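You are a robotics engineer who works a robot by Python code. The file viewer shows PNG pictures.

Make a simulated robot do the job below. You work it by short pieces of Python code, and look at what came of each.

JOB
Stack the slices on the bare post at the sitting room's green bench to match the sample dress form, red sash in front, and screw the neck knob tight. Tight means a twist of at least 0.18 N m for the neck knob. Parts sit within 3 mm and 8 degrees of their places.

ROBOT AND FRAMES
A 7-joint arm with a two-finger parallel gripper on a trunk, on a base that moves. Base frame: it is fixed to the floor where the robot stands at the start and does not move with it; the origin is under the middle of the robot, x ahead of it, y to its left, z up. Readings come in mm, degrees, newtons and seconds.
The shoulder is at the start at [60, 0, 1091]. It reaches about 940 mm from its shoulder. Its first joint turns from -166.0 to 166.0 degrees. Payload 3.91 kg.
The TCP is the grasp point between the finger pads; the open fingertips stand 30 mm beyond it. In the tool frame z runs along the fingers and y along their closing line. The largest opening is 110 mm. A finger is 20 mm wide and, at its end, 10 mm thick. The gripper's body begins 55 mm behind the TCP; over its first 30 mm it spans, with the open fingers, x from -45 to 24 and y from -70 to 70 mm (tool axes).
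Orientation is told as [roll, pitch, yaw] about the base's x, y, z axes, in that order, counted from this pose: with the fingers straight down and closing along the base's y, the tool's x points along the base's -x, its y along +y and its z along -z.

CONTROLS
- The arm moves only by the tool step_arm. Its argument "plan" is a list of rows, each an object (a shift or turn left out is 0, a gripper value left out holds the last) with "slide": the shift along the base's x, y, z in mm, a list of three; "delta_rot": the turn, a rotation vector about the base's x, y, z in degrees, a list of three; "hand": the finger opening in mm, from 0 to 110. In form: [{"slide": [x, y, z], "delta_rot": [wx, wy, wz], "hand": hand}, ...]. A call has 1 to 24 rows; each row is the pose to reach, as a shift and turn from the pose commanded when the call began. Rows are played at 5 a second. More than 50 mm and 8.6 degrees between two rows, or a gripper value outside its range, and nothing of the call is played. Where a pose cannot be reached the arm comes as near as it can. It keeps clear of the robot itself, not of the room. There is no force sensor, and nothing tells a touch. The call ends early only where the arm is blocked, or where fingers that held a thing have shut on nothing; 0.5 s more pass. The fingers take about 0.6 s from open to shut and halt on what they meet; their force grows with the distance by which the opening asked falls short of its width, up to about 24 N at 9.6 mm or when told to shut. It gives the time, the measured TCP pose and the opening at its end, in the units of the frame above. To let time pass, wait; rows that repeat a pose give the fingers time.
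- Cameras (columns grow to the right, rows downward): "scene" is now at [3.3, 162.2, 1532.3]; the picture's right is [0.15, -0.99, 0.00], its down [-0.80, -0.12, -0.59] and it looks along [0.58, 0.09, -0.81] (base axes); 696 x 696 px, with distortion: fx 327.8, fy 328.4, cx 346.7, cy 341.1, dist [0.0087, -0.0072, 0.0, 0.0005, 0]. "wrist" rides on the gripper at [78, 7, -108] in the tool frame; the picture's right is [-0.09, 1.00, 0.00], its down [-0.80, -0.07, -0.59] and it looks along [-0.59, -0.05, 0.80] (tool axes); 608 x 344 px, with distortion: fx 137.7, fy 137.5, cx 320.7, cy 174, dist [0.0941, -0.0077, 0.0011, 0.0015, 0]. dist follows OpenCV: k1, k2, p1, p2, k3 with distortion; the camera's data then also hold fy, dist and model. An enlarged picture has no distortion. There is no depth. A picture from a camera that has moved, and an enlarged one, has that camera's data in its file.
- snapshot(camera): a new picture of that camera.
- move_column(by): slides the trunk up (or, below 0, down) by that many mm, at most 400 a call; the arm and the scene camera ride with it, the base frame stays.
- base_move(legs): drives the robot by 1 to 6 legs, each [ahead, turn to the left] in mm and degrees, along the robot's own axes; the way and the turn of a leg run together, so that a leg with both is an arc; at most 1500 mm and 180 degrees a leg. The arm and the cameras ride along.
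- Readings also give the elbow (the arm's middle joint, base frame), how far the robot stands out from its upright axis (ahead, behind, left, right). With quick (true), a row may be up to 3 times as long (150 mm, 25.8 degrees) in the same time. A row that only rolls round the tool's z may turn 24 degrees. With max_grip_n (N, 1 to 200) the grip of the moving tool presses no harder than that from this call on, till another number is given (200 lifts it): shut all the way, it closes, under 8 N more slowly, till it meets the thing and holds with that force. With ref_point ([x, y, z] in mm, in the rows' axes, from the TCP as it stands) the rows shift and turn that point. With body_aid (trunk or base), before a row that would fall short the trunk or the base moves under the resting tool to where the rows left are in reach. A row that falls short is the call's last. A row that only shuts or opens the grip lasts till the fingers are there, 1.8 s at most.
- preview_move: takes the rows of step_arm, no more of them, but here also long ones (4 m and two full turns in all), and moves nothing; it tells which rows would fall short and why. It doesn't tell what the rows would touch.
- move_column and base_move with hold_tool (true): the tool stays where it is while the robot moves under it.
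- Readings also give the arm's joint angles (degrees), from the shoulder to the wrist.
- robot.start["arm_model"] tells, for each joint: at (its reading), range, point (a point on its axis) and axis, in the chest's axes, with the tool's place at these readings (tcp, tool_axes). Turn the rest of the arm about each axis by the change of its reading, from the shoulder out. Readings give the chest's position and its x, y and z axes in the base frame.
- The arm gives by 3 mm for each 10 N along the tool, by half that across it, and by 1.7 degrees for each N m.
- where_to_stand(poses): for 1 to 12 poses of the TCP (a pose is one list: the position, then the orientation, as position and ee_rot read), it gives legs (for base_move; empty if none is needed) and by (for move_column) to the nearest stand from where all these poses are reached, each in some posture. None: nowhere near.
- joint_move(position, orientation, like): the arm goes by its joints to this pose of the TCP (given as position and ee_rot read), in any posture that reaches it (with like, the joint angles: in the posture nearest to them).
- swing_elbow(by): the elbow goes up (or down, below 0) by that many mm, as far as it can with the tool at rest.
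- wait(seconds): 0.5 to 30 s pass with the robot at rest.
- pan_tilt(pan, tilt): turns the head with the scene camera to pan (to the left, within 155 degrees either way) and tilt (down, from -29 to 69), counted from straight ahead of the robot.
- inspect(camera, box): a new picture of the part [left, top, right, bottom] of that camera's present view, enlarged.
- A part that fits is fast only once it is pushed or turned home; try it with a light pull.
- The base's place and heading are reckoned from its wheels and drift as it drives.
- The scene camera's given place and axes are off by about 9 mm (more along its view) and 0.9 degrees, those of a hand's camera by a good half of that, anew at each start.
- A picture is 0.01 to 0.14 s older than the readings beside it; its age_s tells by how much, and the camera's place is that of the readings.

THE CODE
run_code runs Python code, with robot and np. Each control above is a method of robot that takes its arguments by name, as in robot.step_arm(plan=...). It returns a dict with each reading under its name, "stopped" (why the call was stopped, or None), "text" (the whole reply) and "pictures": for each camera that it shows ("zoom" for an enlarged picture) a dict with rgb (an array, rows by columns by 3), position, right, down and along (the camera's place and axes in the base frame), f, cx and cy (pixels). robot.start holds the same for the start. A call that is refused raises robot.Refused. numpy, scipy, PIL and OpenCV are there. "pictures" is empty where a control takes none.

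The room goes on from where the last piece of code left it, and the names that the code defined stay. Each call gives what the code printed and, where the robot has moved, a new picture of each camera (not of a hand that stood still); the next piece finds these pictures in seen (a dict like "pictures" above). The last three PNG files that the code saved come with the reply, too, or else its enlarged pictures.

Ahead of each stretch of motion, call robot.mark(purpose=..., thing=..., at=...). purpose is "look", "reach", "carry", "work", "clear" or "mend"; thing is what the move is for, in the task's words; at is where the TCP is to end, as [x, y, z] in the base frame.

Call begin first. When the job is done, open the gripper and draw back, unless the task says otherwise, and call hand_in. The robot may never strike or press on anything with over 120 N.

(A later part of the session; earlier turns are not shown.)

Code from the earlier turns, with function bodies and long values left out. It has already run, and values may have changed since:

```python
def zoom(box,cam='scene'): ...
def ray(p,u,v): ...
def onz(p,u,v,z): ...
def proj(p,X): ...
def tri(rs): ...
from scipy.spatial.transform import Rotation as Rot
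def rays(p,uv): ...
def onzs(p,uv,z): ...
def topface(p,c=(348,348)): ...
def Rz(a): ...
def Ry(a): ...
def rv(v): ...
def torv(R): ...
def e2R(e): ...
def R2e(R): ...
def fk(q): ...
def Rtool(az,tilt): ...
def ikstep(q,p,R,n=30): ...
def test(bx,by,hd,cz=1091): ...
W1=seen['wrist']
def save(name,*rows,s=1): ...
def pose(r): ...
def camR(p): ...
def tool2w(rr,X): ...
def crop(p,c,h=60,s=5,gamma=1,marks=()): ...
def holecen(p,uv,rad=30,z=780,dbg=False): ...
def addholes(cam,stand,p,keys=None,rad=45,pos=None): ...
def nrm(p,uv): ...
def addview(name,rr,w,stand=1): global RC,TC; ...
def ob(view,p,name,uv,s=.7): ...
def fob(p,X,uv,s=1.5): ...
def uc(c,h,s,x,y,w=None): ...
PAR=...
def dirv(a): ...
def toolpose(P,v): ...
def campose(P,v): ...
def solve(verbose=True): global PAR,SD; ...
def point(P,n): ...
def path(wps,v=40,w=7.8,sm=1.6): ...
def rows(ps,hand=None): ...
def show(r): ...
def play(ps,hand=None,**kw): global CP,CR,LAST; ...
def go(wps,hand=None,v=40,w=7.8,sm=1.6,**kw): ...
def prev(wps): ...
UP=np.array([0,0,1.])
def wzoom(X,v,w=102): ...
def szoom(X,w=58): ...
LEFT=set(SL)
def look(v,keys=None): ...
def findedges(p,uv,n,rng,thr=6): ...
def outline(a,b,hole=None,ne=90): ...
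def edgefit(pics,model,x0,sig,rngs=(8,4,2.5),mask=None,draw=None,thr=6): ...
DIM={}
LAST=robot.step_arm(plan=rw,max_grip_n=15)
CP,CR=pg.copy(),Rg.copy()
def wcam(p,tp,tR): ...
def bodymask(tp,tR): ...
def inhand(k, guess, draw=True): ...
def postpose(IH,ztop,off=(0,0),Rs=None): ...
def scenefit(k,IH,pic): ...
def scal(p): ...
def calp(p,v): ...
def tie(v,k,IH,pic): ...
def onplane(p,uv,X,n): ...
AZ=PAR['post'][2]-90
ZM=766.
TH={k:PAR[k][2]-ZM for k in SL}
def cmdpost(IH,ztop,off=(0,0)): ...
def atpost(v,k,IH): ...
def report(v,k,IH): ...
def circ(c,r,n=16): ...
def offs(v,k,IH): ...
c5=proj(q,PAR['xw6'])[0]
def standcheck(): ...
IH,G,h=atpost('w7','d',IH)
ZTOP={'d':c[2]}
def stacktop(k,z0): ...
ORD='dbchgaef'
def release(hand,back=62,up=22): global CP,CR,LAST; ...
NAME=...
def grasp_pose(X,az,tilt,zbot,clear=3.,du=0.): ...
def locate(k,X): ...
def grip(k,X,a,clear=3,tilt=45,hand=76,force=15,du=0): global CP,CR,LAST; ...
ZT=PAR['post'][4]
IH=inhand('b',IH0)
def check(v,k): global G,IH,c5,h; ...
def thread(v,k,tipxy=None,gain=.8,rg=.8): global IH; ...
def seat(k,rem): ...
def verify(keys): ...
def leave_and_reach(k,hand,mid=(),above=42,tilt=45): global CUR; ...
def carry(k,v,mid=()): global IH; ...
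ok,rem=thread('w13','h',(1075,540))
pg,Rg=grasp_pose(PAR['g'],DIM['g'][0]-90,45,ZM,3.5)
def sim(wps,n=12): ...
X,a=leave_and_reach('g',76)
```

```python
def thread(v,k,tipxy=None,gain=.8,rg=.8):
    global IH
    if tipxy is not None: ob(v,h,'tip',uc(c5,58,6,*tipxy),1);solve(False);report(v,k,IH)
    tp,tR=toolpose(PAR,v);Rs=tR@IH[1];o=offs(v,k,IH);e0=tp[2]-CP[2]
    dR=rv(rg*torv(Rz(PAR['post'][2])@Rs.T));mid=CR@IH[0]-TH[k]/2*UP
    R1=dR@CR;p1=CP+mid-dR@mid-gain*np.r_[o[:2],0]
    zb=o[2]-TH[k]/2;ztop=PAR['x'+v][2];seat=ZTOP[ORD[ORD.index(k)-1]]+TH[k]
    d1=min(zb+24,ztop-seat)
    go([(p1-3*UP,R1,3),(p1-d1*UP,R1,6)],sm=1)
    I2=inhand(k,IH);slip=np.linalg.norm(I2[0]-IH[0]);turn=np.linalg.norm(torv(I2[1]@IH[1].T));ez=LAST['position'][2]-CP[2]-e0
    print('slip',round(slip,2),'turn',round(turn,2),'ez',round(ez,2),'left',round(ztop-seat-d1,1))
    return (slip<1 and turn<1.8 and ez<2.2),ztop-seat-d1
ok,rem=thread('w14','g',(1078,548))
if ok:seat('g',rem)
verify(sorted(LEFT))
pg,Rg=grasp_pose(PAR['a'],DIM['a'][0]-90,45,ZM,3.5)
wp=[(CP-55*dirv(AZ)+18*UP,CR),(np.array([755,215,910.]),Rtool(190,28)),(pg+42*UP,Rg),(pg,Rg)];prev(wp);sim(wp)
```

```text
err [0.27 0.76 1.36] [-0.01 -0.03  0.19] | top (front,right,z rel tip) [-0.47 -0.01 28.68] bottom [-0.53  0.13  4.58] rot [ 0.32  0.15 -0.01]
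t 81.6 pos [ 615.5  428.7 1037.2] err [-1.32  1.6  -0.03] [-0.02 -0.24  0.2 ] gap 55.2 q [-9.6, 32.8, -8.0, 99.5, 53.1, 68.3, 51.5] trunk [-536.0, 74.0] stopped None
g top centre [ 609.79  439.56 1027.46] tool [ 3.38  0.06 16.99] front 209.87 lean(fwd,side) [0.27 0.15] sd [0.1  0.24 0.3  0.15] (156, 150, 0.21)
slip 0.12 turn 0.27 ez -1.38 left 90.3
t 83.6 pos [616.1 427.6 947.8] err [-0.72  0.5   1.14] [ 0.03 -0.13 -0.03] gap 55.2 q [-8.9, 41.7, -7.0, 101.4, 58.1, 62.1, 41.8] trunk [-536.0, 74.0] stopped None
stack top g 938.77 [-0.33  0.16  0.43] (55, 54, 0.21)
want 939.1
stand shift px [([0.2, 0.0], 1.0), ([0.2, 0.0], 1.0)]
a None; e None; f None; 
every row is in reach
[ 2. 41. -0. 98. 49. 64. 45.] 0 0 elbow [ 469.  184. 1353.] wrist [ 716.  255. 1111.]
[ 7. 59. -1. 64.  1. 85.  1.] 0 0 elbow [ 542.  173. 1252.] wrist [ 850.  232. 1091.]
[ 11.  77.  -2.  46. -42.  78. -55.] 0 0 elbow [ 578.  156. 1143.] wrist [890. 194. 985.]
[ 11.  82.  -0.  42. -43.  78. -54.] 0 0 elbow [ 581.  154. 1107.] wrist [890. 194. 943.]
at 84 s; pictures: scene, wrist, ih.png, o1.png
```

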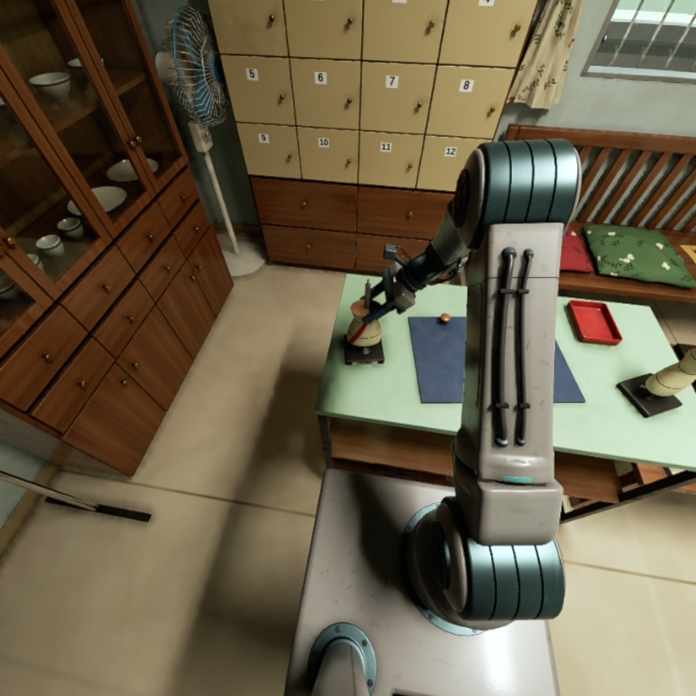

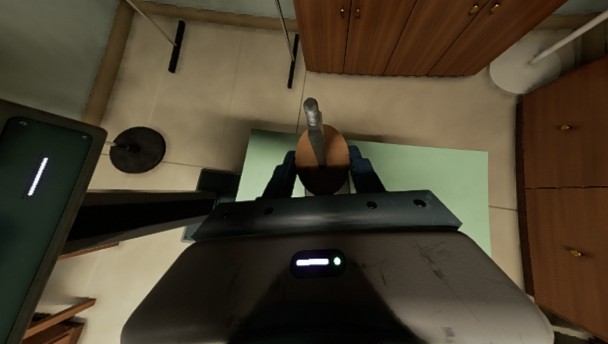

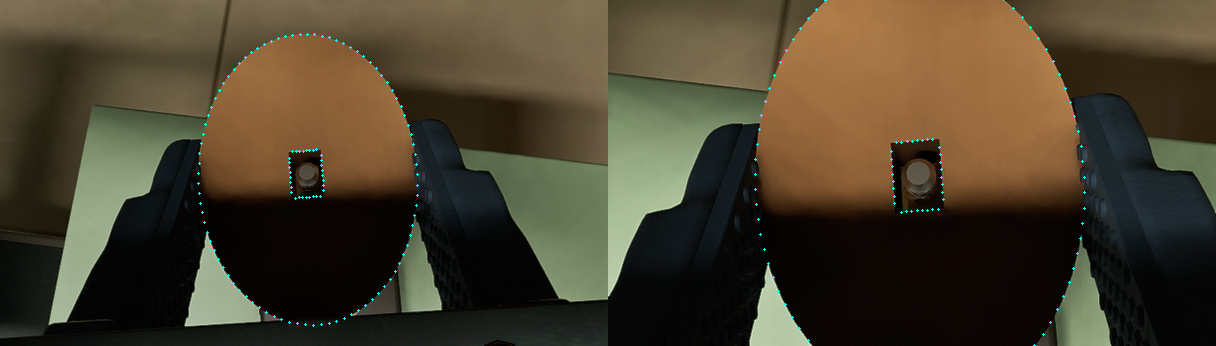

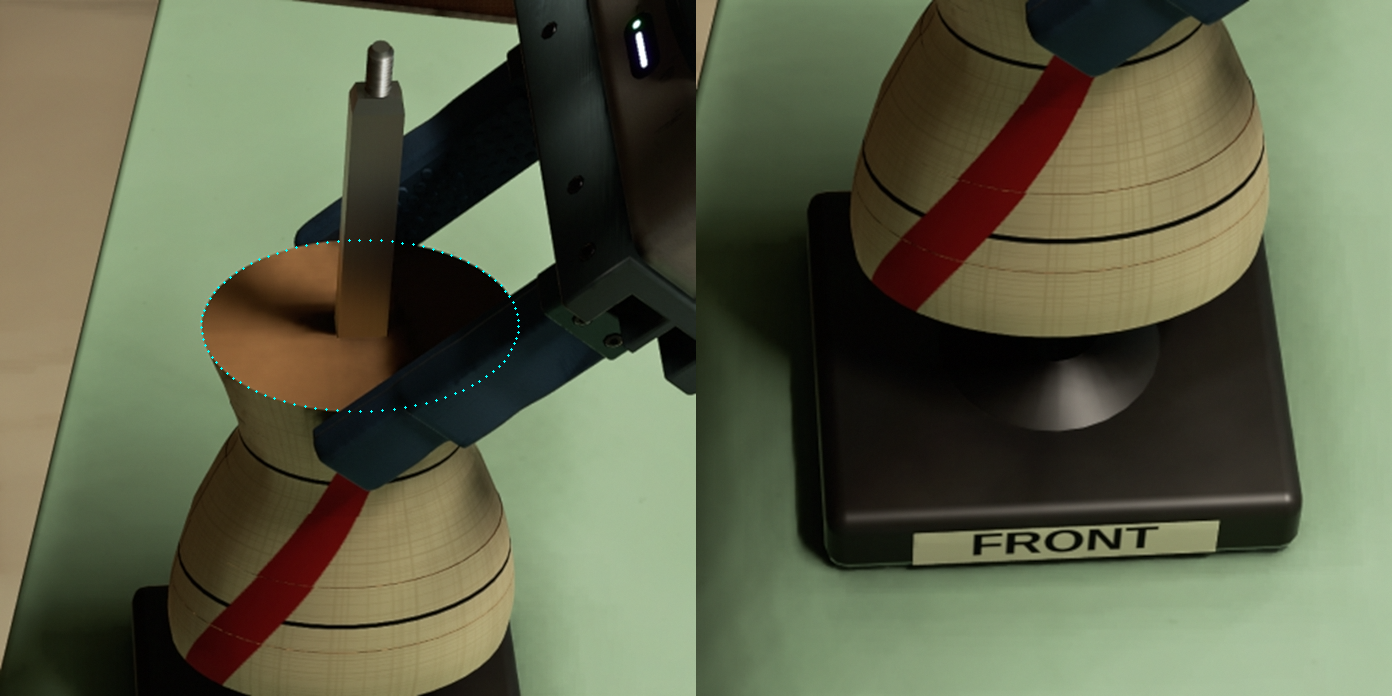

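```python
X,a=leave_and_reach('a',78,mid=[(np.array([755,215,910.]),Rtool(190,28))],above=46);save('o1.png',[stacktop('g',ZTOP['g'])])
```

```text
every row is in reach 22
t 84.6 pos [615.6 426.8 946.4] err [-1.22 -0.3  -0.26] [ 0.11 -0.08 -0.03] gap 78.6 q [-8.8, 41.8, -6.9, 101.7, 58.3, 61.9, 41.5] trunk [-536.0, 74.0] stopped None
t 89.5 pos [861.6  50.6 843.8] err [-0.97 -0.91  0.02] [-0.07  0.16  0.13] gap 78.6 q [4.3, 76.5, -18.0, 47.8, -25.8, 74.3, -60.6] trunk [-536.0, 74.0] stopped None
a top centre [860.22  38.45 793.31] tool [-26.31  -0.15  45.07] front 348.97 lean(fwd,side) [ 0.22 -0.23] sd [0.15 0.26 0.6  0.12] (197, 197, 0.02)
stack top g 938.78 [ 0.01 -0.17 -0.3 ] (84, 79, 0.48)
at 89 s; pictures: scene, wrist, ih.png, o1.png
```

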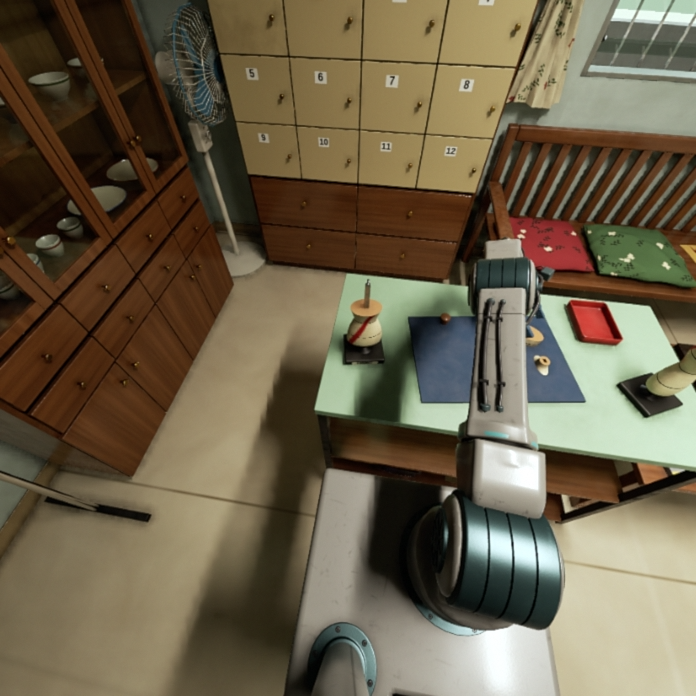

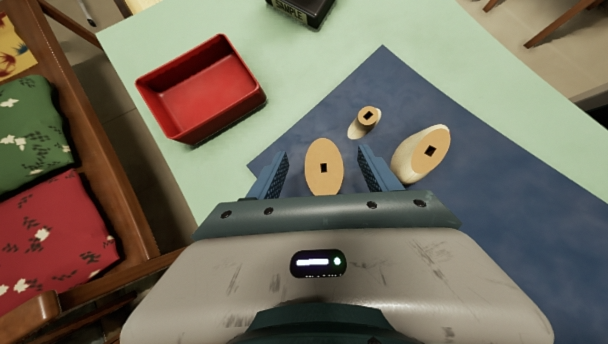

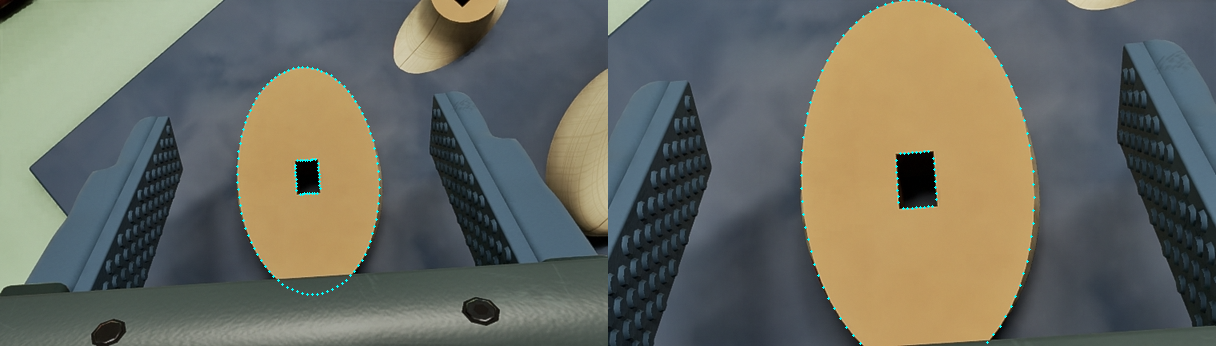

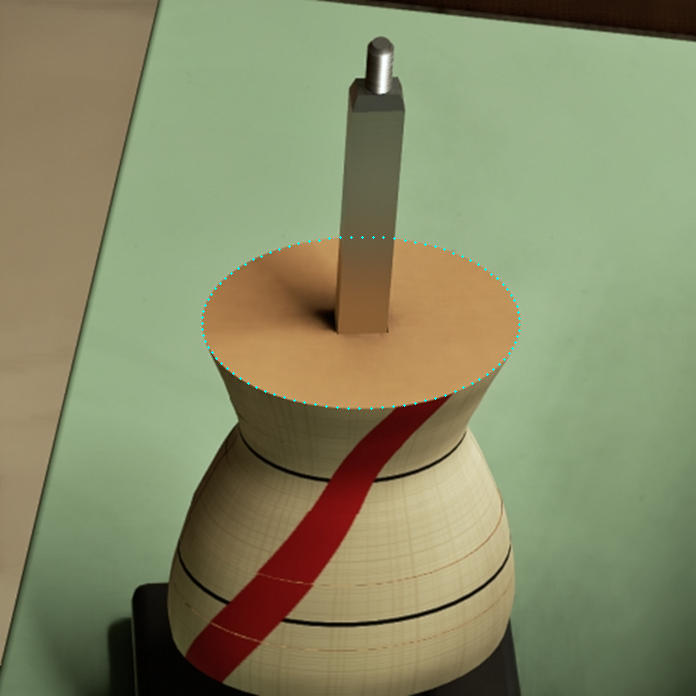

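```python
TH['a']=26.;ZTOP['g']=938.9
IH0=grip('a',(X+PAR['a'])/2,349.,clear=3.5,hand=78)
if abs(LAST['finger_gap']-58)<4:carry('a','w15',mid=[(np.array([745,205,965.]),Rtool(190,28))])
```

```text
t 92.1 pos [862.9  51.6 799.3] err [ 0.14 -0.32  0.44] [-0.07  0.16  0.16] gap 56.0 q [5.0, 82.4, -17.5, 42.8, -25.5, 74.1, -59.2] trunk [-536.0, 74.0] stopped None
a top centre [859.85  38.06 792.99] tool [ 5.86  0.21 14.16] front 348.87 lean(fwd,side) [ 0.14 -0.43] sd [0.09 0.17 0.35 0.1 ] (182, 182, 0.02)
every row is in reach
t 96.7 pos [ 651.8  365.5 1081.1] err [-1.2   0.33 -0.58] [-0.13  0.3  -0.26] gap 56.0 q [-6.6, 31.8, -14.8, 94.2, 51.2, 79.7, 50.4] trunk [-536.0, 74.0] stopped None
a top centre [ 646.21  377.52 1075.61] tool [ 5.68  0.22 14.26] front 209.81 lean(fwd,side) [ 0.09 -0.12] sd [0.1  0.23 0.34 0.11] (173, 168, 0.2)
stand shift px [([-0.4, -0.4], 1.0), ([-0.4, -0.4], 1.0)]
t 98.4 pos [ 616.5  426.  1063.7] err [-0.35 -1.51 -0.19] [ 0.24  0.05 -0.01] gap 56.0 q [-13.6, 31.1, -13.7, 98.6, 55.0, 72.4, 51.7] trunk [-536.0, 74.0] stopped None
a top centre [ 610.06  439.91 1057.74] tool [ 5.68  0.22 14.33] front 209.69 lean(fwd,side) [ 0.24 -0.2 ] sd [0.09 0.23 0.34 0.1 ] (172, 169, 0.21)

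scene: centre [ 609.85  439.02 1058.8 ] front 209.72 lean [-0.06  0.26] [0.37 0.26 0.82] (90, 90, 0.2)
err [-0.23 -0.77  0.51] [0.25 0.05 0.03] | top (front,right,z rel tip) [ 0.71  1.04 29.43] bottom [0.76 1.04 3.43] rot [ 0.   -0.12 -0.27]
at 98 s; pictures: scene, wrist, ih.png, o1.png
```

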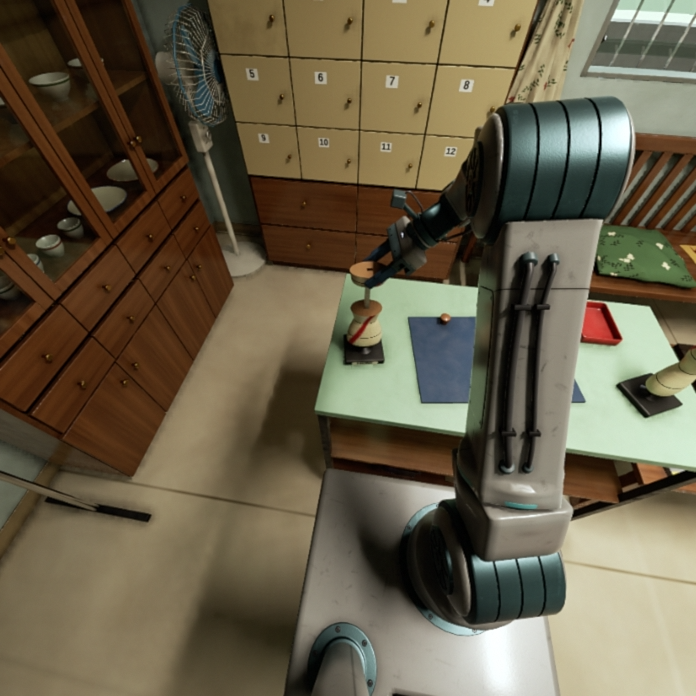

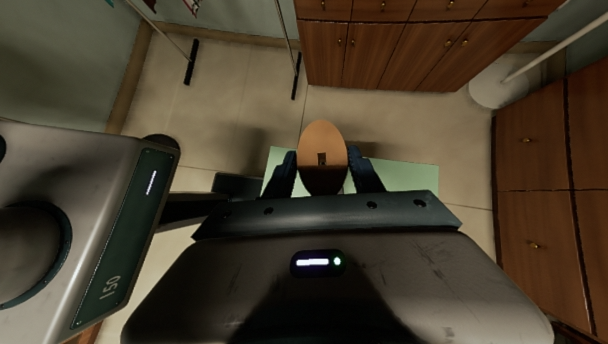

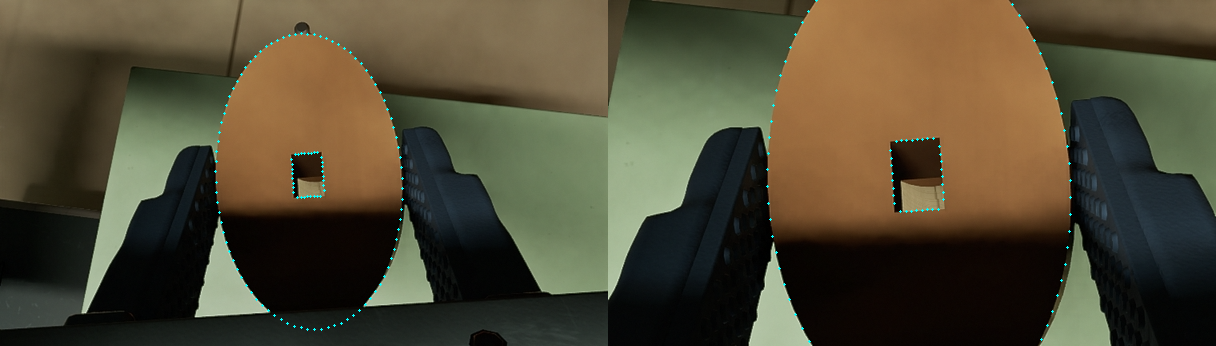

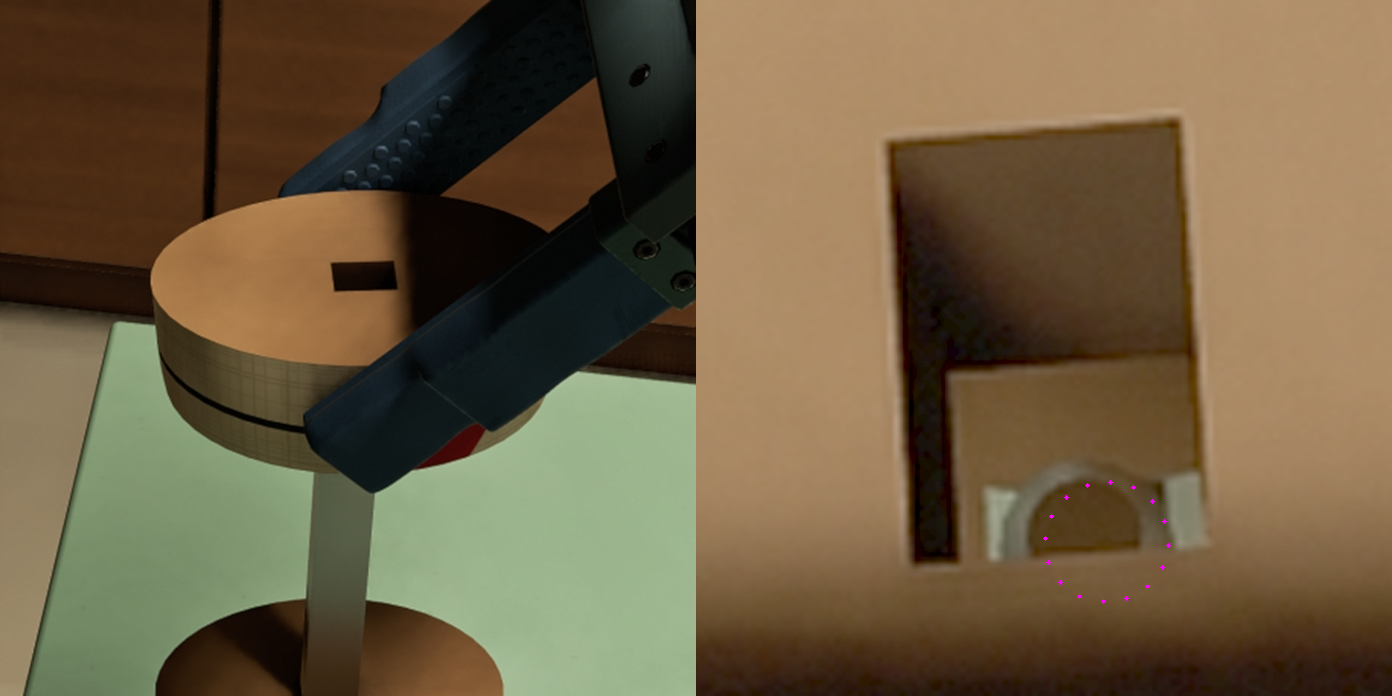

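```python
ok,rem=thread('w15','a',(1084,535))
if ok:seat('a',rem)
verify(sorted(LEFT))
pg,Rg=grasp_pose(PAR['e'],DIM['e'][0]-90,45,ZM,3.5)
wp=[(CP-55*dirv(AZ)+18*UP,CR),(pg+50*UP,Rg),(pg,Rg)];prev(wp);sim(wp)
```

```text
err [ 0.28 -0.7   0.21] [0.25 0.03 0.02] | top (front,right,z rel tip) [ 0.11  1.01 28.99] bottom [0.16 1.02 2.99] rot [ 0.01 -0.11 -0.3 ]
t 99.8 pos [ 615.3  428.7 1037.3] err [-1.26  0.42  0.4 ] [ 0.27  0.18 -0.35] gap 56.0 q [-13.1, 33.4, -12.9, 99.7, 56.3, 70.2, 49.0] trunk [-536.0, 74.0] stopped None
a top centre [ 609.71  440.66 1030.74] tool [ 5.68  0.22 14.35] front 209.95 lean(fwd,side) [ 0.25 -0.  ] sd [0.09 0.23 0.33 0.1 ] (177, 175, 0.17)
slip 0.02 turn 0.11 ez 0.18 left 66.3
t 101.5 pos [615.4 426.5 970.9] err [-1.16 -1.78  0.62] [ 0.11  0.25 -0.2 ] gap 56.0 q [-11.7, 39.7, -11.0, 101.4, 59.5, 65.4, 42.1] trunk [-536.0, 74.0] stopped None
stack top a 964.83 [-0.07  0.5  -0.13] (57, 57, 0.17)
want 964.9
stand shift px [([-0.4, -0.2], 1.0), ([-0.4, -0.2], 1.0)]
e None; f None; 
every row is in reach
[ 2. 39. -0. 98. 49. 66. 46.] 0 0 elbow [ 459.  181. 1364.] wrist [ 715.  255. 1134.]
[ 39.  48.  -1. 117. 102.  40.  22.] 0 0 elbow [ 490.   -1. 1319.] wrist [612. -51. 993.]
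[ 40.  55.  -0. 114. 107.  41.  15.] 0 0 elbow [ 514.  -14. 1279.] wrist [612. -51. 943.]
at 102 s; pictures: scene, wrist, ih.png, o1.png
```

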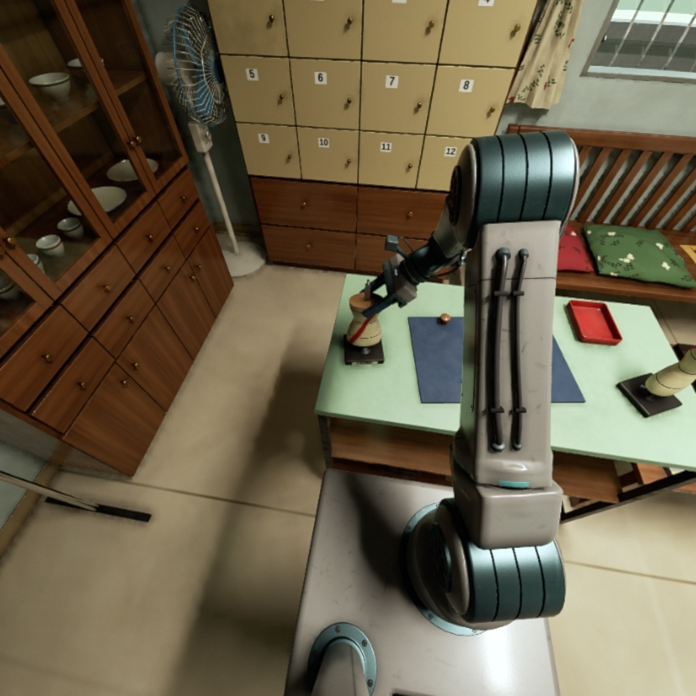

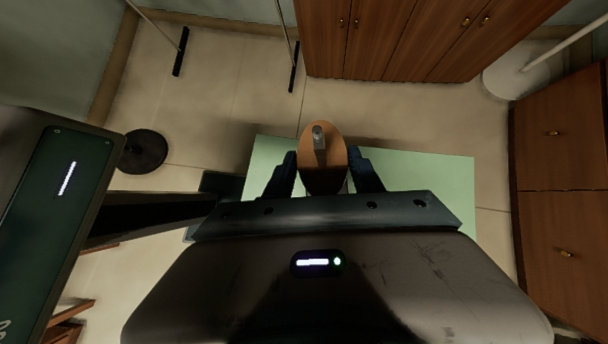

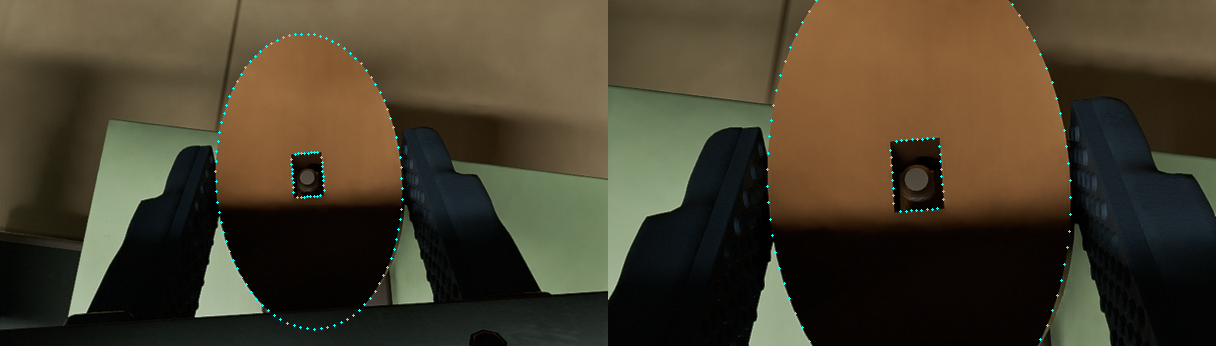

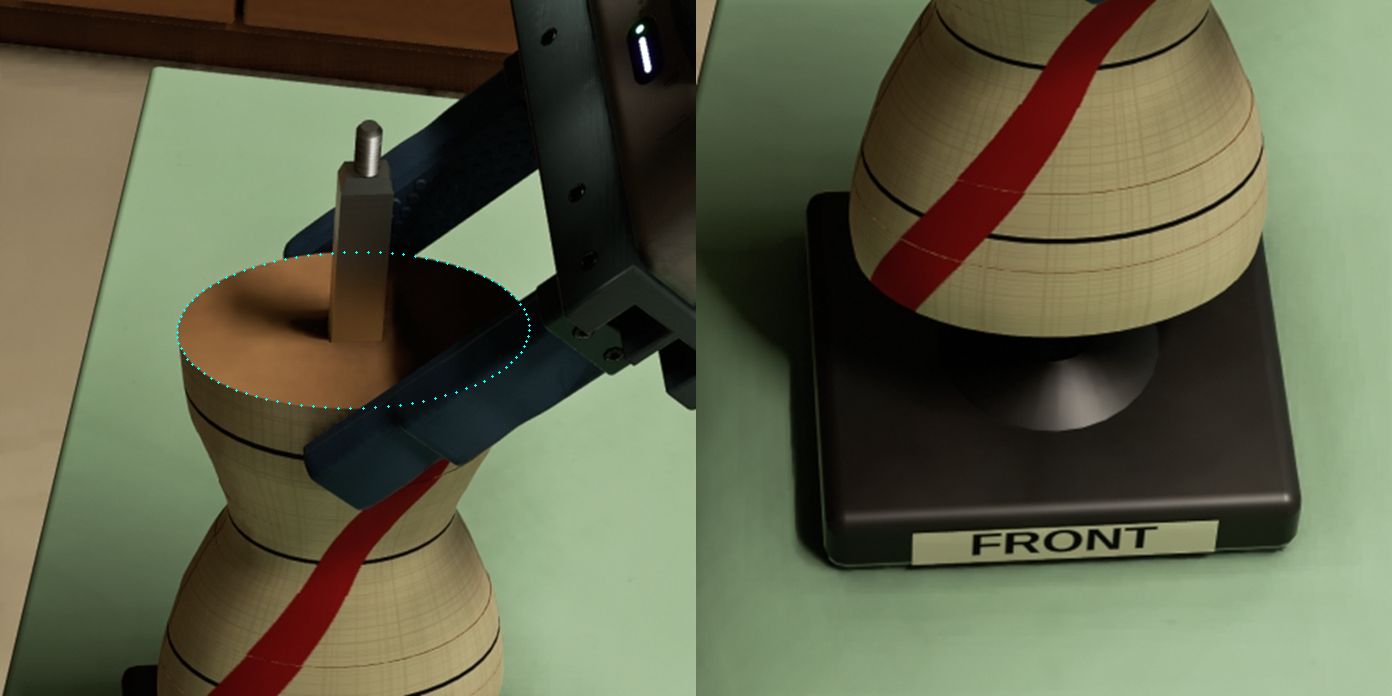

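```python
X,a=leave_and_reach('e',74,above=50);save('o1.png',[stacktop('a',ZTOP['a'])])
```

```text
every row is in reach 14
t 102.1 pos [616.3 428.  968.2] err [-0.26 -0.28 -2.08] [-0.06  0.15  0.09] gap 73.9 q [-11.8, 39.9, -11.0, 101.2, 59.1, 65.4, 42.1] trunk [-536.0, 74.0] stopped None
t 105.4 pos [719.6  42.7 846.3] err [-1.9  -1.03 -1.48] [ 0.16  0.14 -0.07] gap 73.9 q [22.3, 50.0, -20.8, 117.0, 106.1, 53.6, 26.7] trunk [-536.0, 74.0] stopped None
e top centre [733.84  54.13 800.43] tool [-22.08   0.23  44.89] front 130.97 lean(fwd,side) [-0.13  0.94] sd [0.21 1.   0.74 0.11] (244, 244, 0.03)
stack top a 964.87 [ 0.04  0.38 -0.21] (85, 83, 0.25)
at 105 s; pictures: scene, wrist, ih.png, o1.png
```

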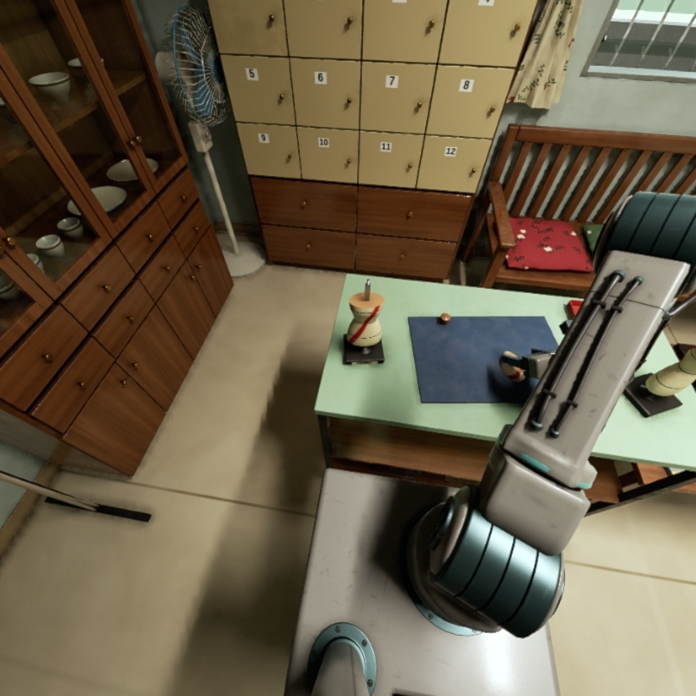

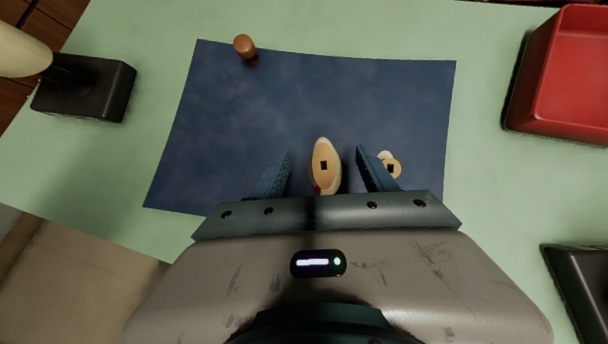

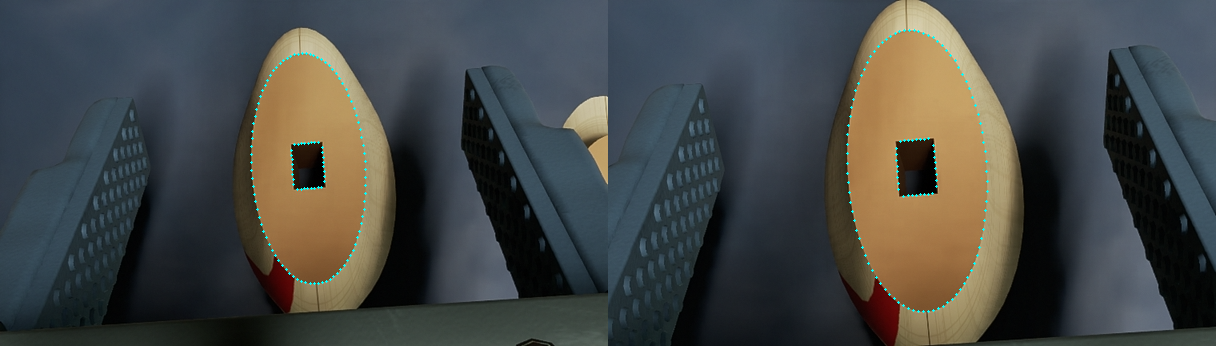

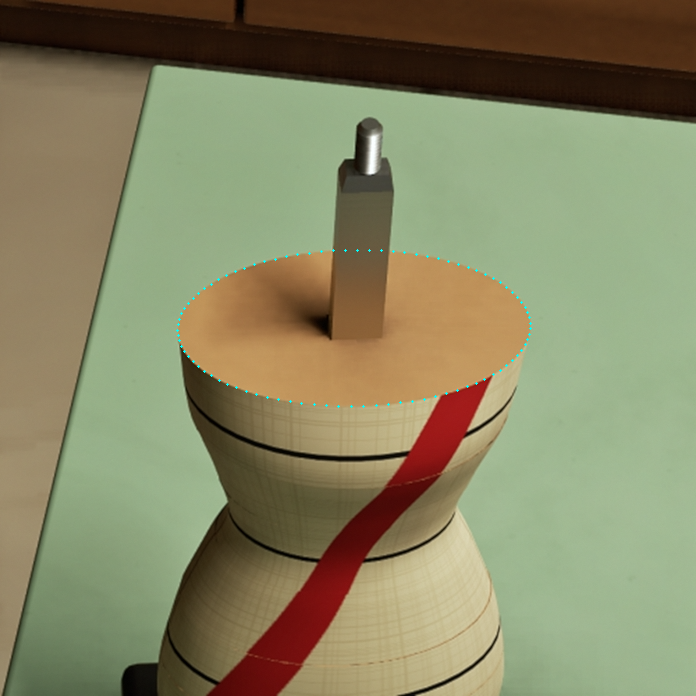

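```python
def carry(k,v,mid=(),end=2):
    global IH
    a=cmdpost(IH0,ZT+TH[k]+20)
    wp=[(CP+45*UP,CR,22),*mid,(a[0]-72*dirv(AZ),a[1])]
    t=robot.preview_move(plan=rows([x[:2] for x in wp]+[a]))['text'];print(t)
    if 'every row' not in t:return
    robot.mark(purpose='carry',thing=NAME[k],at=postpose(IH0,ZTOP[ORD[ORD.index(k)-1]]+TH[k])[0].tolist())
    go(wp,w=8.2);IH=inhand(k,IH0);standcheck();scenefit(k,IH,szoom(CP+CR@IH[0]-10*UP,60))
    if np.linalg.norm(IH[0]-IH0[0])>1.5 or np.linalg.norm(torv(IH[1]@IH0[1].T))>2:print('shifted in the grip');return
    IH=(IH[0],Rot.from_matrix([IH[1],IH0[1]]).mean().as_matrix())
    a=cmdpost(IH,ZT+TH[k]+18);b=cmdpost(IH,ZT+TH[k]+end)
    go([(*a,30),(*b,7)],sm=1.2);check(v,k)
TH['e']=32.2
IH0=grip('e',(X+PAR['e'])/2,131.,clear=3,hand=74)
if abs(LAST['finger_gap']-50)<4:carry('e','w16',end=-3)
```

```text
t 107.9 pos [722.2  45.  797.7] err [-0.14  0.71 -0.97] [ 0.16  0.14 -0.09] gap 49.5 q [22.7, 57.3, -19.9, 114.0, 111.0, 55.2, 22.2] trunk [-536.0, 74.0] stopped None
e top centre [732.9   54.06 800.31] tool [11.33 -0.44  9.  ] front 131.04 lean(fwd,side) [-0.04  1.35] sd [0.12 0.57 0.42 0.08] (217, 216, 0.02)
every row is in reach
t 111.2 pos [ 654.   364.6 1081.6] err [ 0.45 -0.62  1.2 ] [-0.35  0.1  -0.11] gap 49.5 q [-6.7, 32.4, -15.0, 92.8, 50.1, 80.7, 52.5] trunk [-536.0, 74.0] stopped None
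e top centre [ 646.06  377.59 1081.89] tool [11.31 -0.41  9.13] front 209.7 lean(fwd,side) [-0.07 -0.24] sd [0.13 0.34 0.65 0.09] (205, 204, 0.22)
stand shift px [([1.6, -0.4], 1.0), ([1.6, -0.4], 1.0)]
scene: centre [ 647.35  376.65 1084.2 ] front 208.88 lean [ 0.89 -0.77] [0.4  0.35 0.83] (100, 97, 0.07)
t 112.9 pos [ 616.7  429.6 1057.6] err [-0.79  2.15  0.06] [-0.26  0.18 -0.22] gap 49.5 q [-12.5, 32.0, -11.8, 97.5, 53.3, 72.3, 54.5] trunk [-536.0, 74.0] stopped None
e top centre [ 609.99  439.82 1059.03] tool [11.33 -0.41  9.11] front 209.77 lean(fwd,side) [ 0.18 -0.05] sd [0.12 0.33 0.64 0.09] (208, 208, 0.23)

scene: centre [ 609.49  440.98 1060.75] front 209.17 lean [ 0.59 -0.83] [0.47 0.34 0.86] (98, 95, 0.13)
err [-1.08  1.91  0.69] [-0.23  0.15 -0.22] | top (front,right,z rel tip) [-0.06 -1.01 31.52] bottom [ 0.1  -0.84 -0.68] rot [ 0.3  -0.28 -0.47]
at 113 s; pictures: scene, wrist, ih.png, o1.png
```

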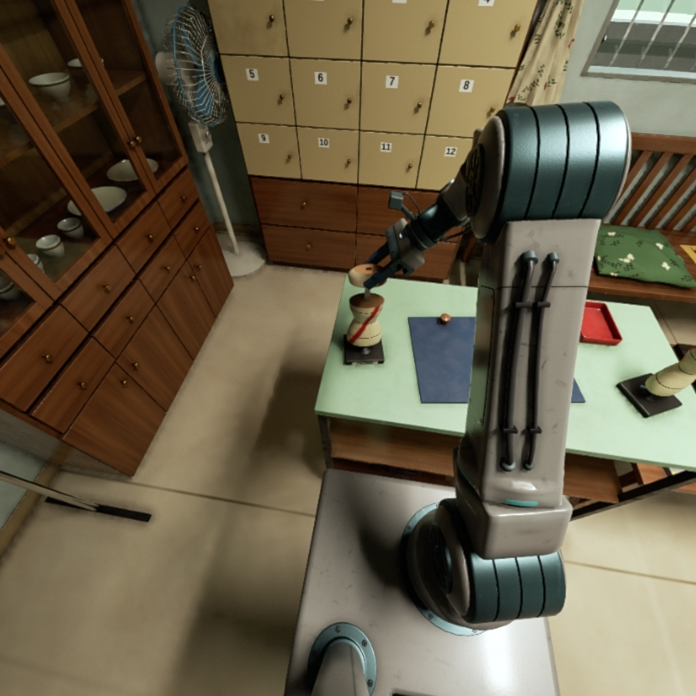

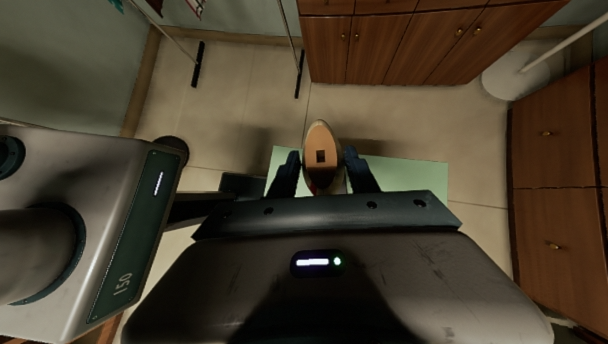

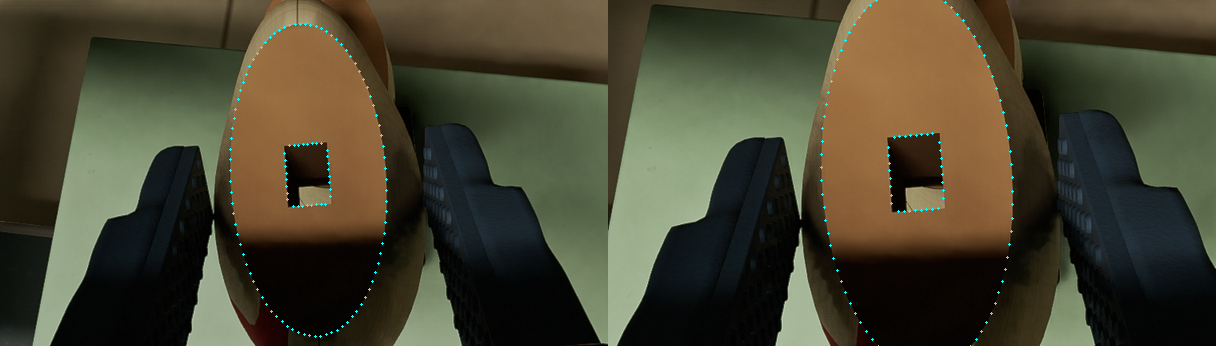

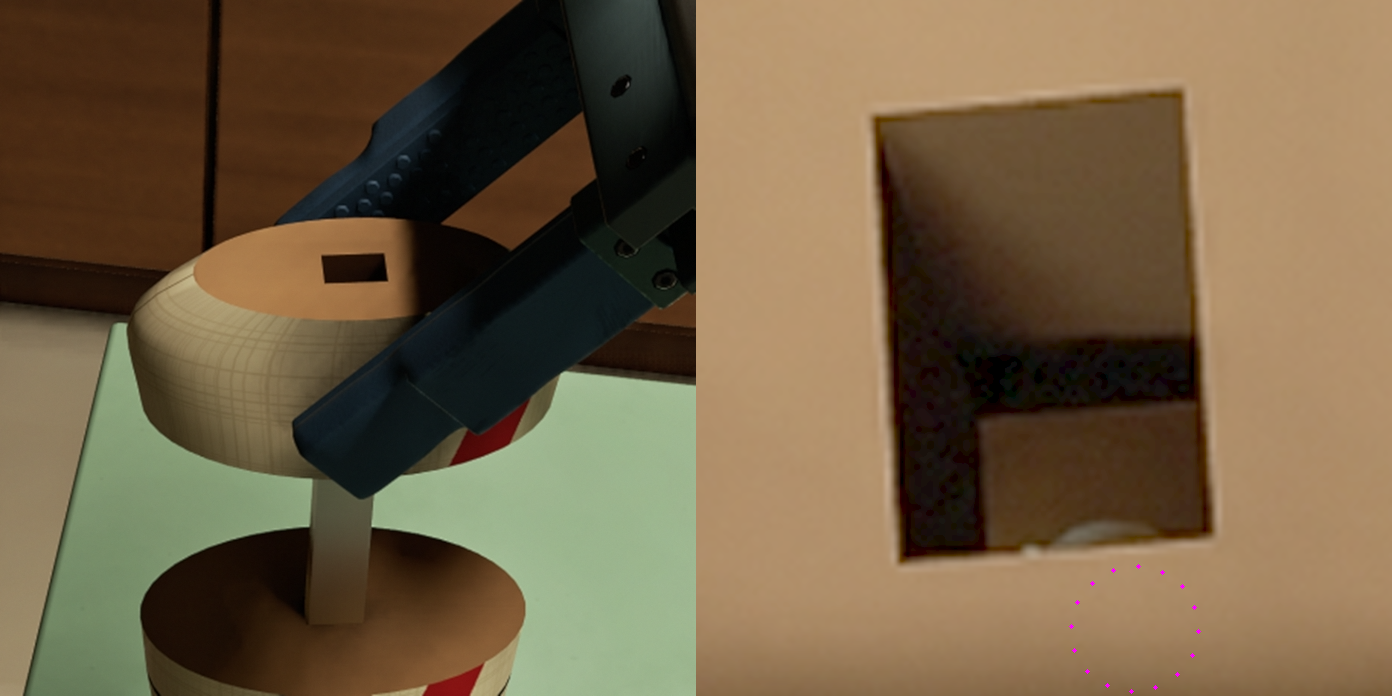

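```python
ok,rem=thread('w16','e',(1109,600))
if ok:seat('e',rem)
verify(sorted(LEFT))
```

```text
err [-1.08  1.91  0.69] [-0.23  0.15 -0.22] | top (front,right,z rel tip) [-0.06 -1.01 31.52] bottom [ 0.1  -0.84 -0.68] rot [ 0.3  -0.28 -0.47]
t 114.4 pos [ 617.8  426.9 1032.3] err [-0.14  0.12 -1.86] [ 0.18  0.11 -0.09] gap 49.5 q [-11.5, 34.2, -11.0, 98.7, 54.6, 70.6, 50.7] trunk [-536.0, 74.0] stopped None
e top centre [ 610.31  439.07 1035.81] tool [11.4  -0.45  9.04] front 210.17 lean(fwd,side) [0.01 0.23] sd [0.13 0.33 0.63 0.09] (206, 206, 0.2)
slip 0.11 turn 0.08 ez -2.55 left 40.4
t 115.8 pos [616.5 427.4 995.2] err [-1.44  0.62  1.7 ] [ 0.41 -0.09 -0.17] gap 49.5 q [-10.7, 37.8, -9.9, 99.9, 56.5, 67.6, 46.5] trunk [-536.0, 74.0] stopped None
stack top e 996.88 [-0.19 -0.09 -0.02] (63, 59, 0.2)
want 997.0720553319925
stand shift px [([-0.6, 0.2], 1.0), ([-0.6, 0.2], 1.0)]
f None;
at 116 s; pictures: scene, wrist, ih.png, o1.png
```

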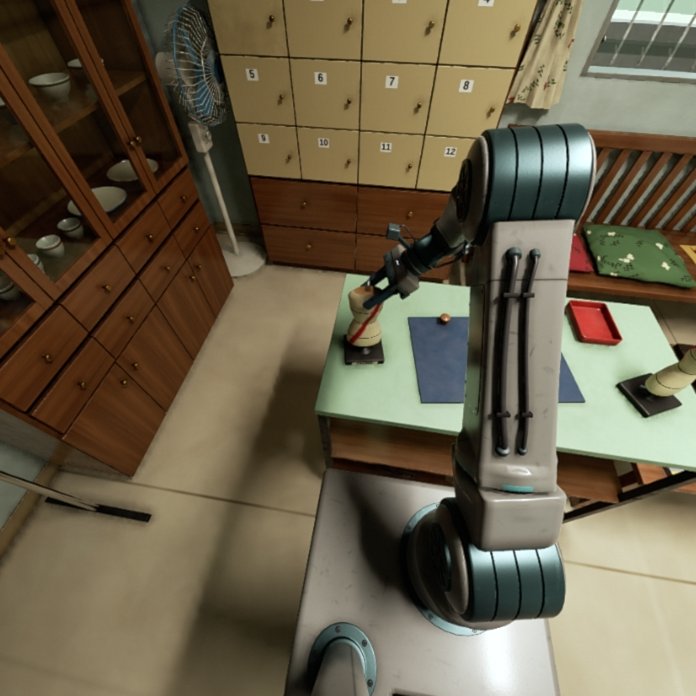

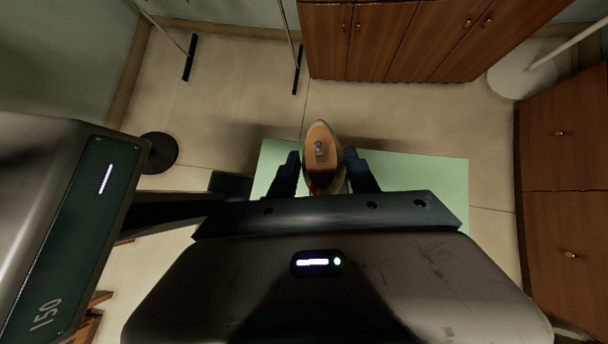

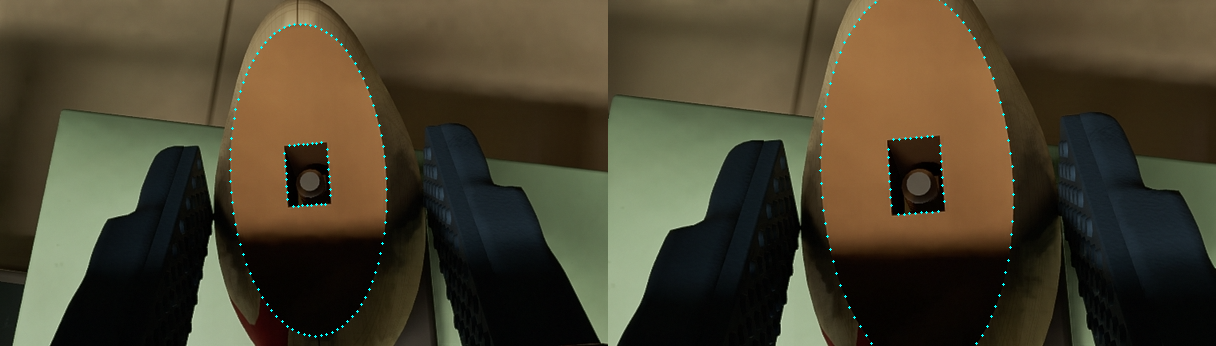

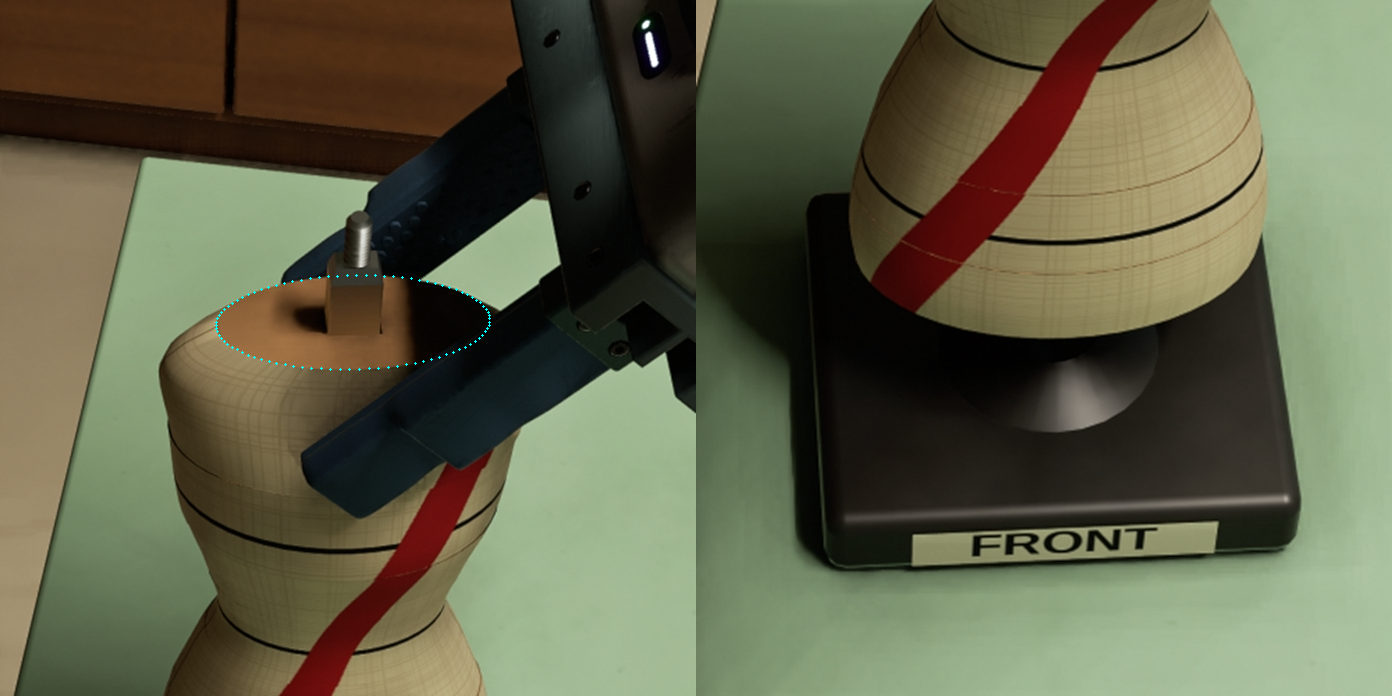

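```python
X,a=leave_and_reach('f',66,above=42);save('o1.png',[stacktop('e',ZTOP['e'])])
u,t=proj(wcam(W1,CP,CR),X)[0];zf=zoom([int(u-40),int(t-23+3),int(u+40),int(t+23+3)],'wrist');save('o2.png',[zf],s=2)
```

```text
every row is in reach 15
t 116.4 pos [616.1 426.5 993.4] err [-1.84 -0.28 -0.1 ] [-0.18  0.15 -0.18] gap 66.5 q [-11.0, 38.0, -10.0, 99.7, 56.1, 67.6, 47.2] trunk [-536.0, 74.0] stopped None
t 119.9 pos [769.5 -26.2 838.9] err [ 0.19 -0.97 -0.88] [-0.05  0.09  0.13] gap 66.5 q [26.3, 54.1, -21.6, 107.5, 108.9, 50.0, 35.6] trunk [-536.0, 74.0] stopped None
f top centre [783.01 -16.99 790.19] tool [-23.77  -0.6   46.36] front 118.22 lean(fwd,side) [-0.87  0.14] sd [0.28 0.75 0.67 0.44] (244, 244, 0.03)
stack top e 996.43 [-0.45 -0.33 -0.19] (82, 78, 0.24)
at 120 s; pictures: scene, wrist, ih.png, o1.png, o2.png
```

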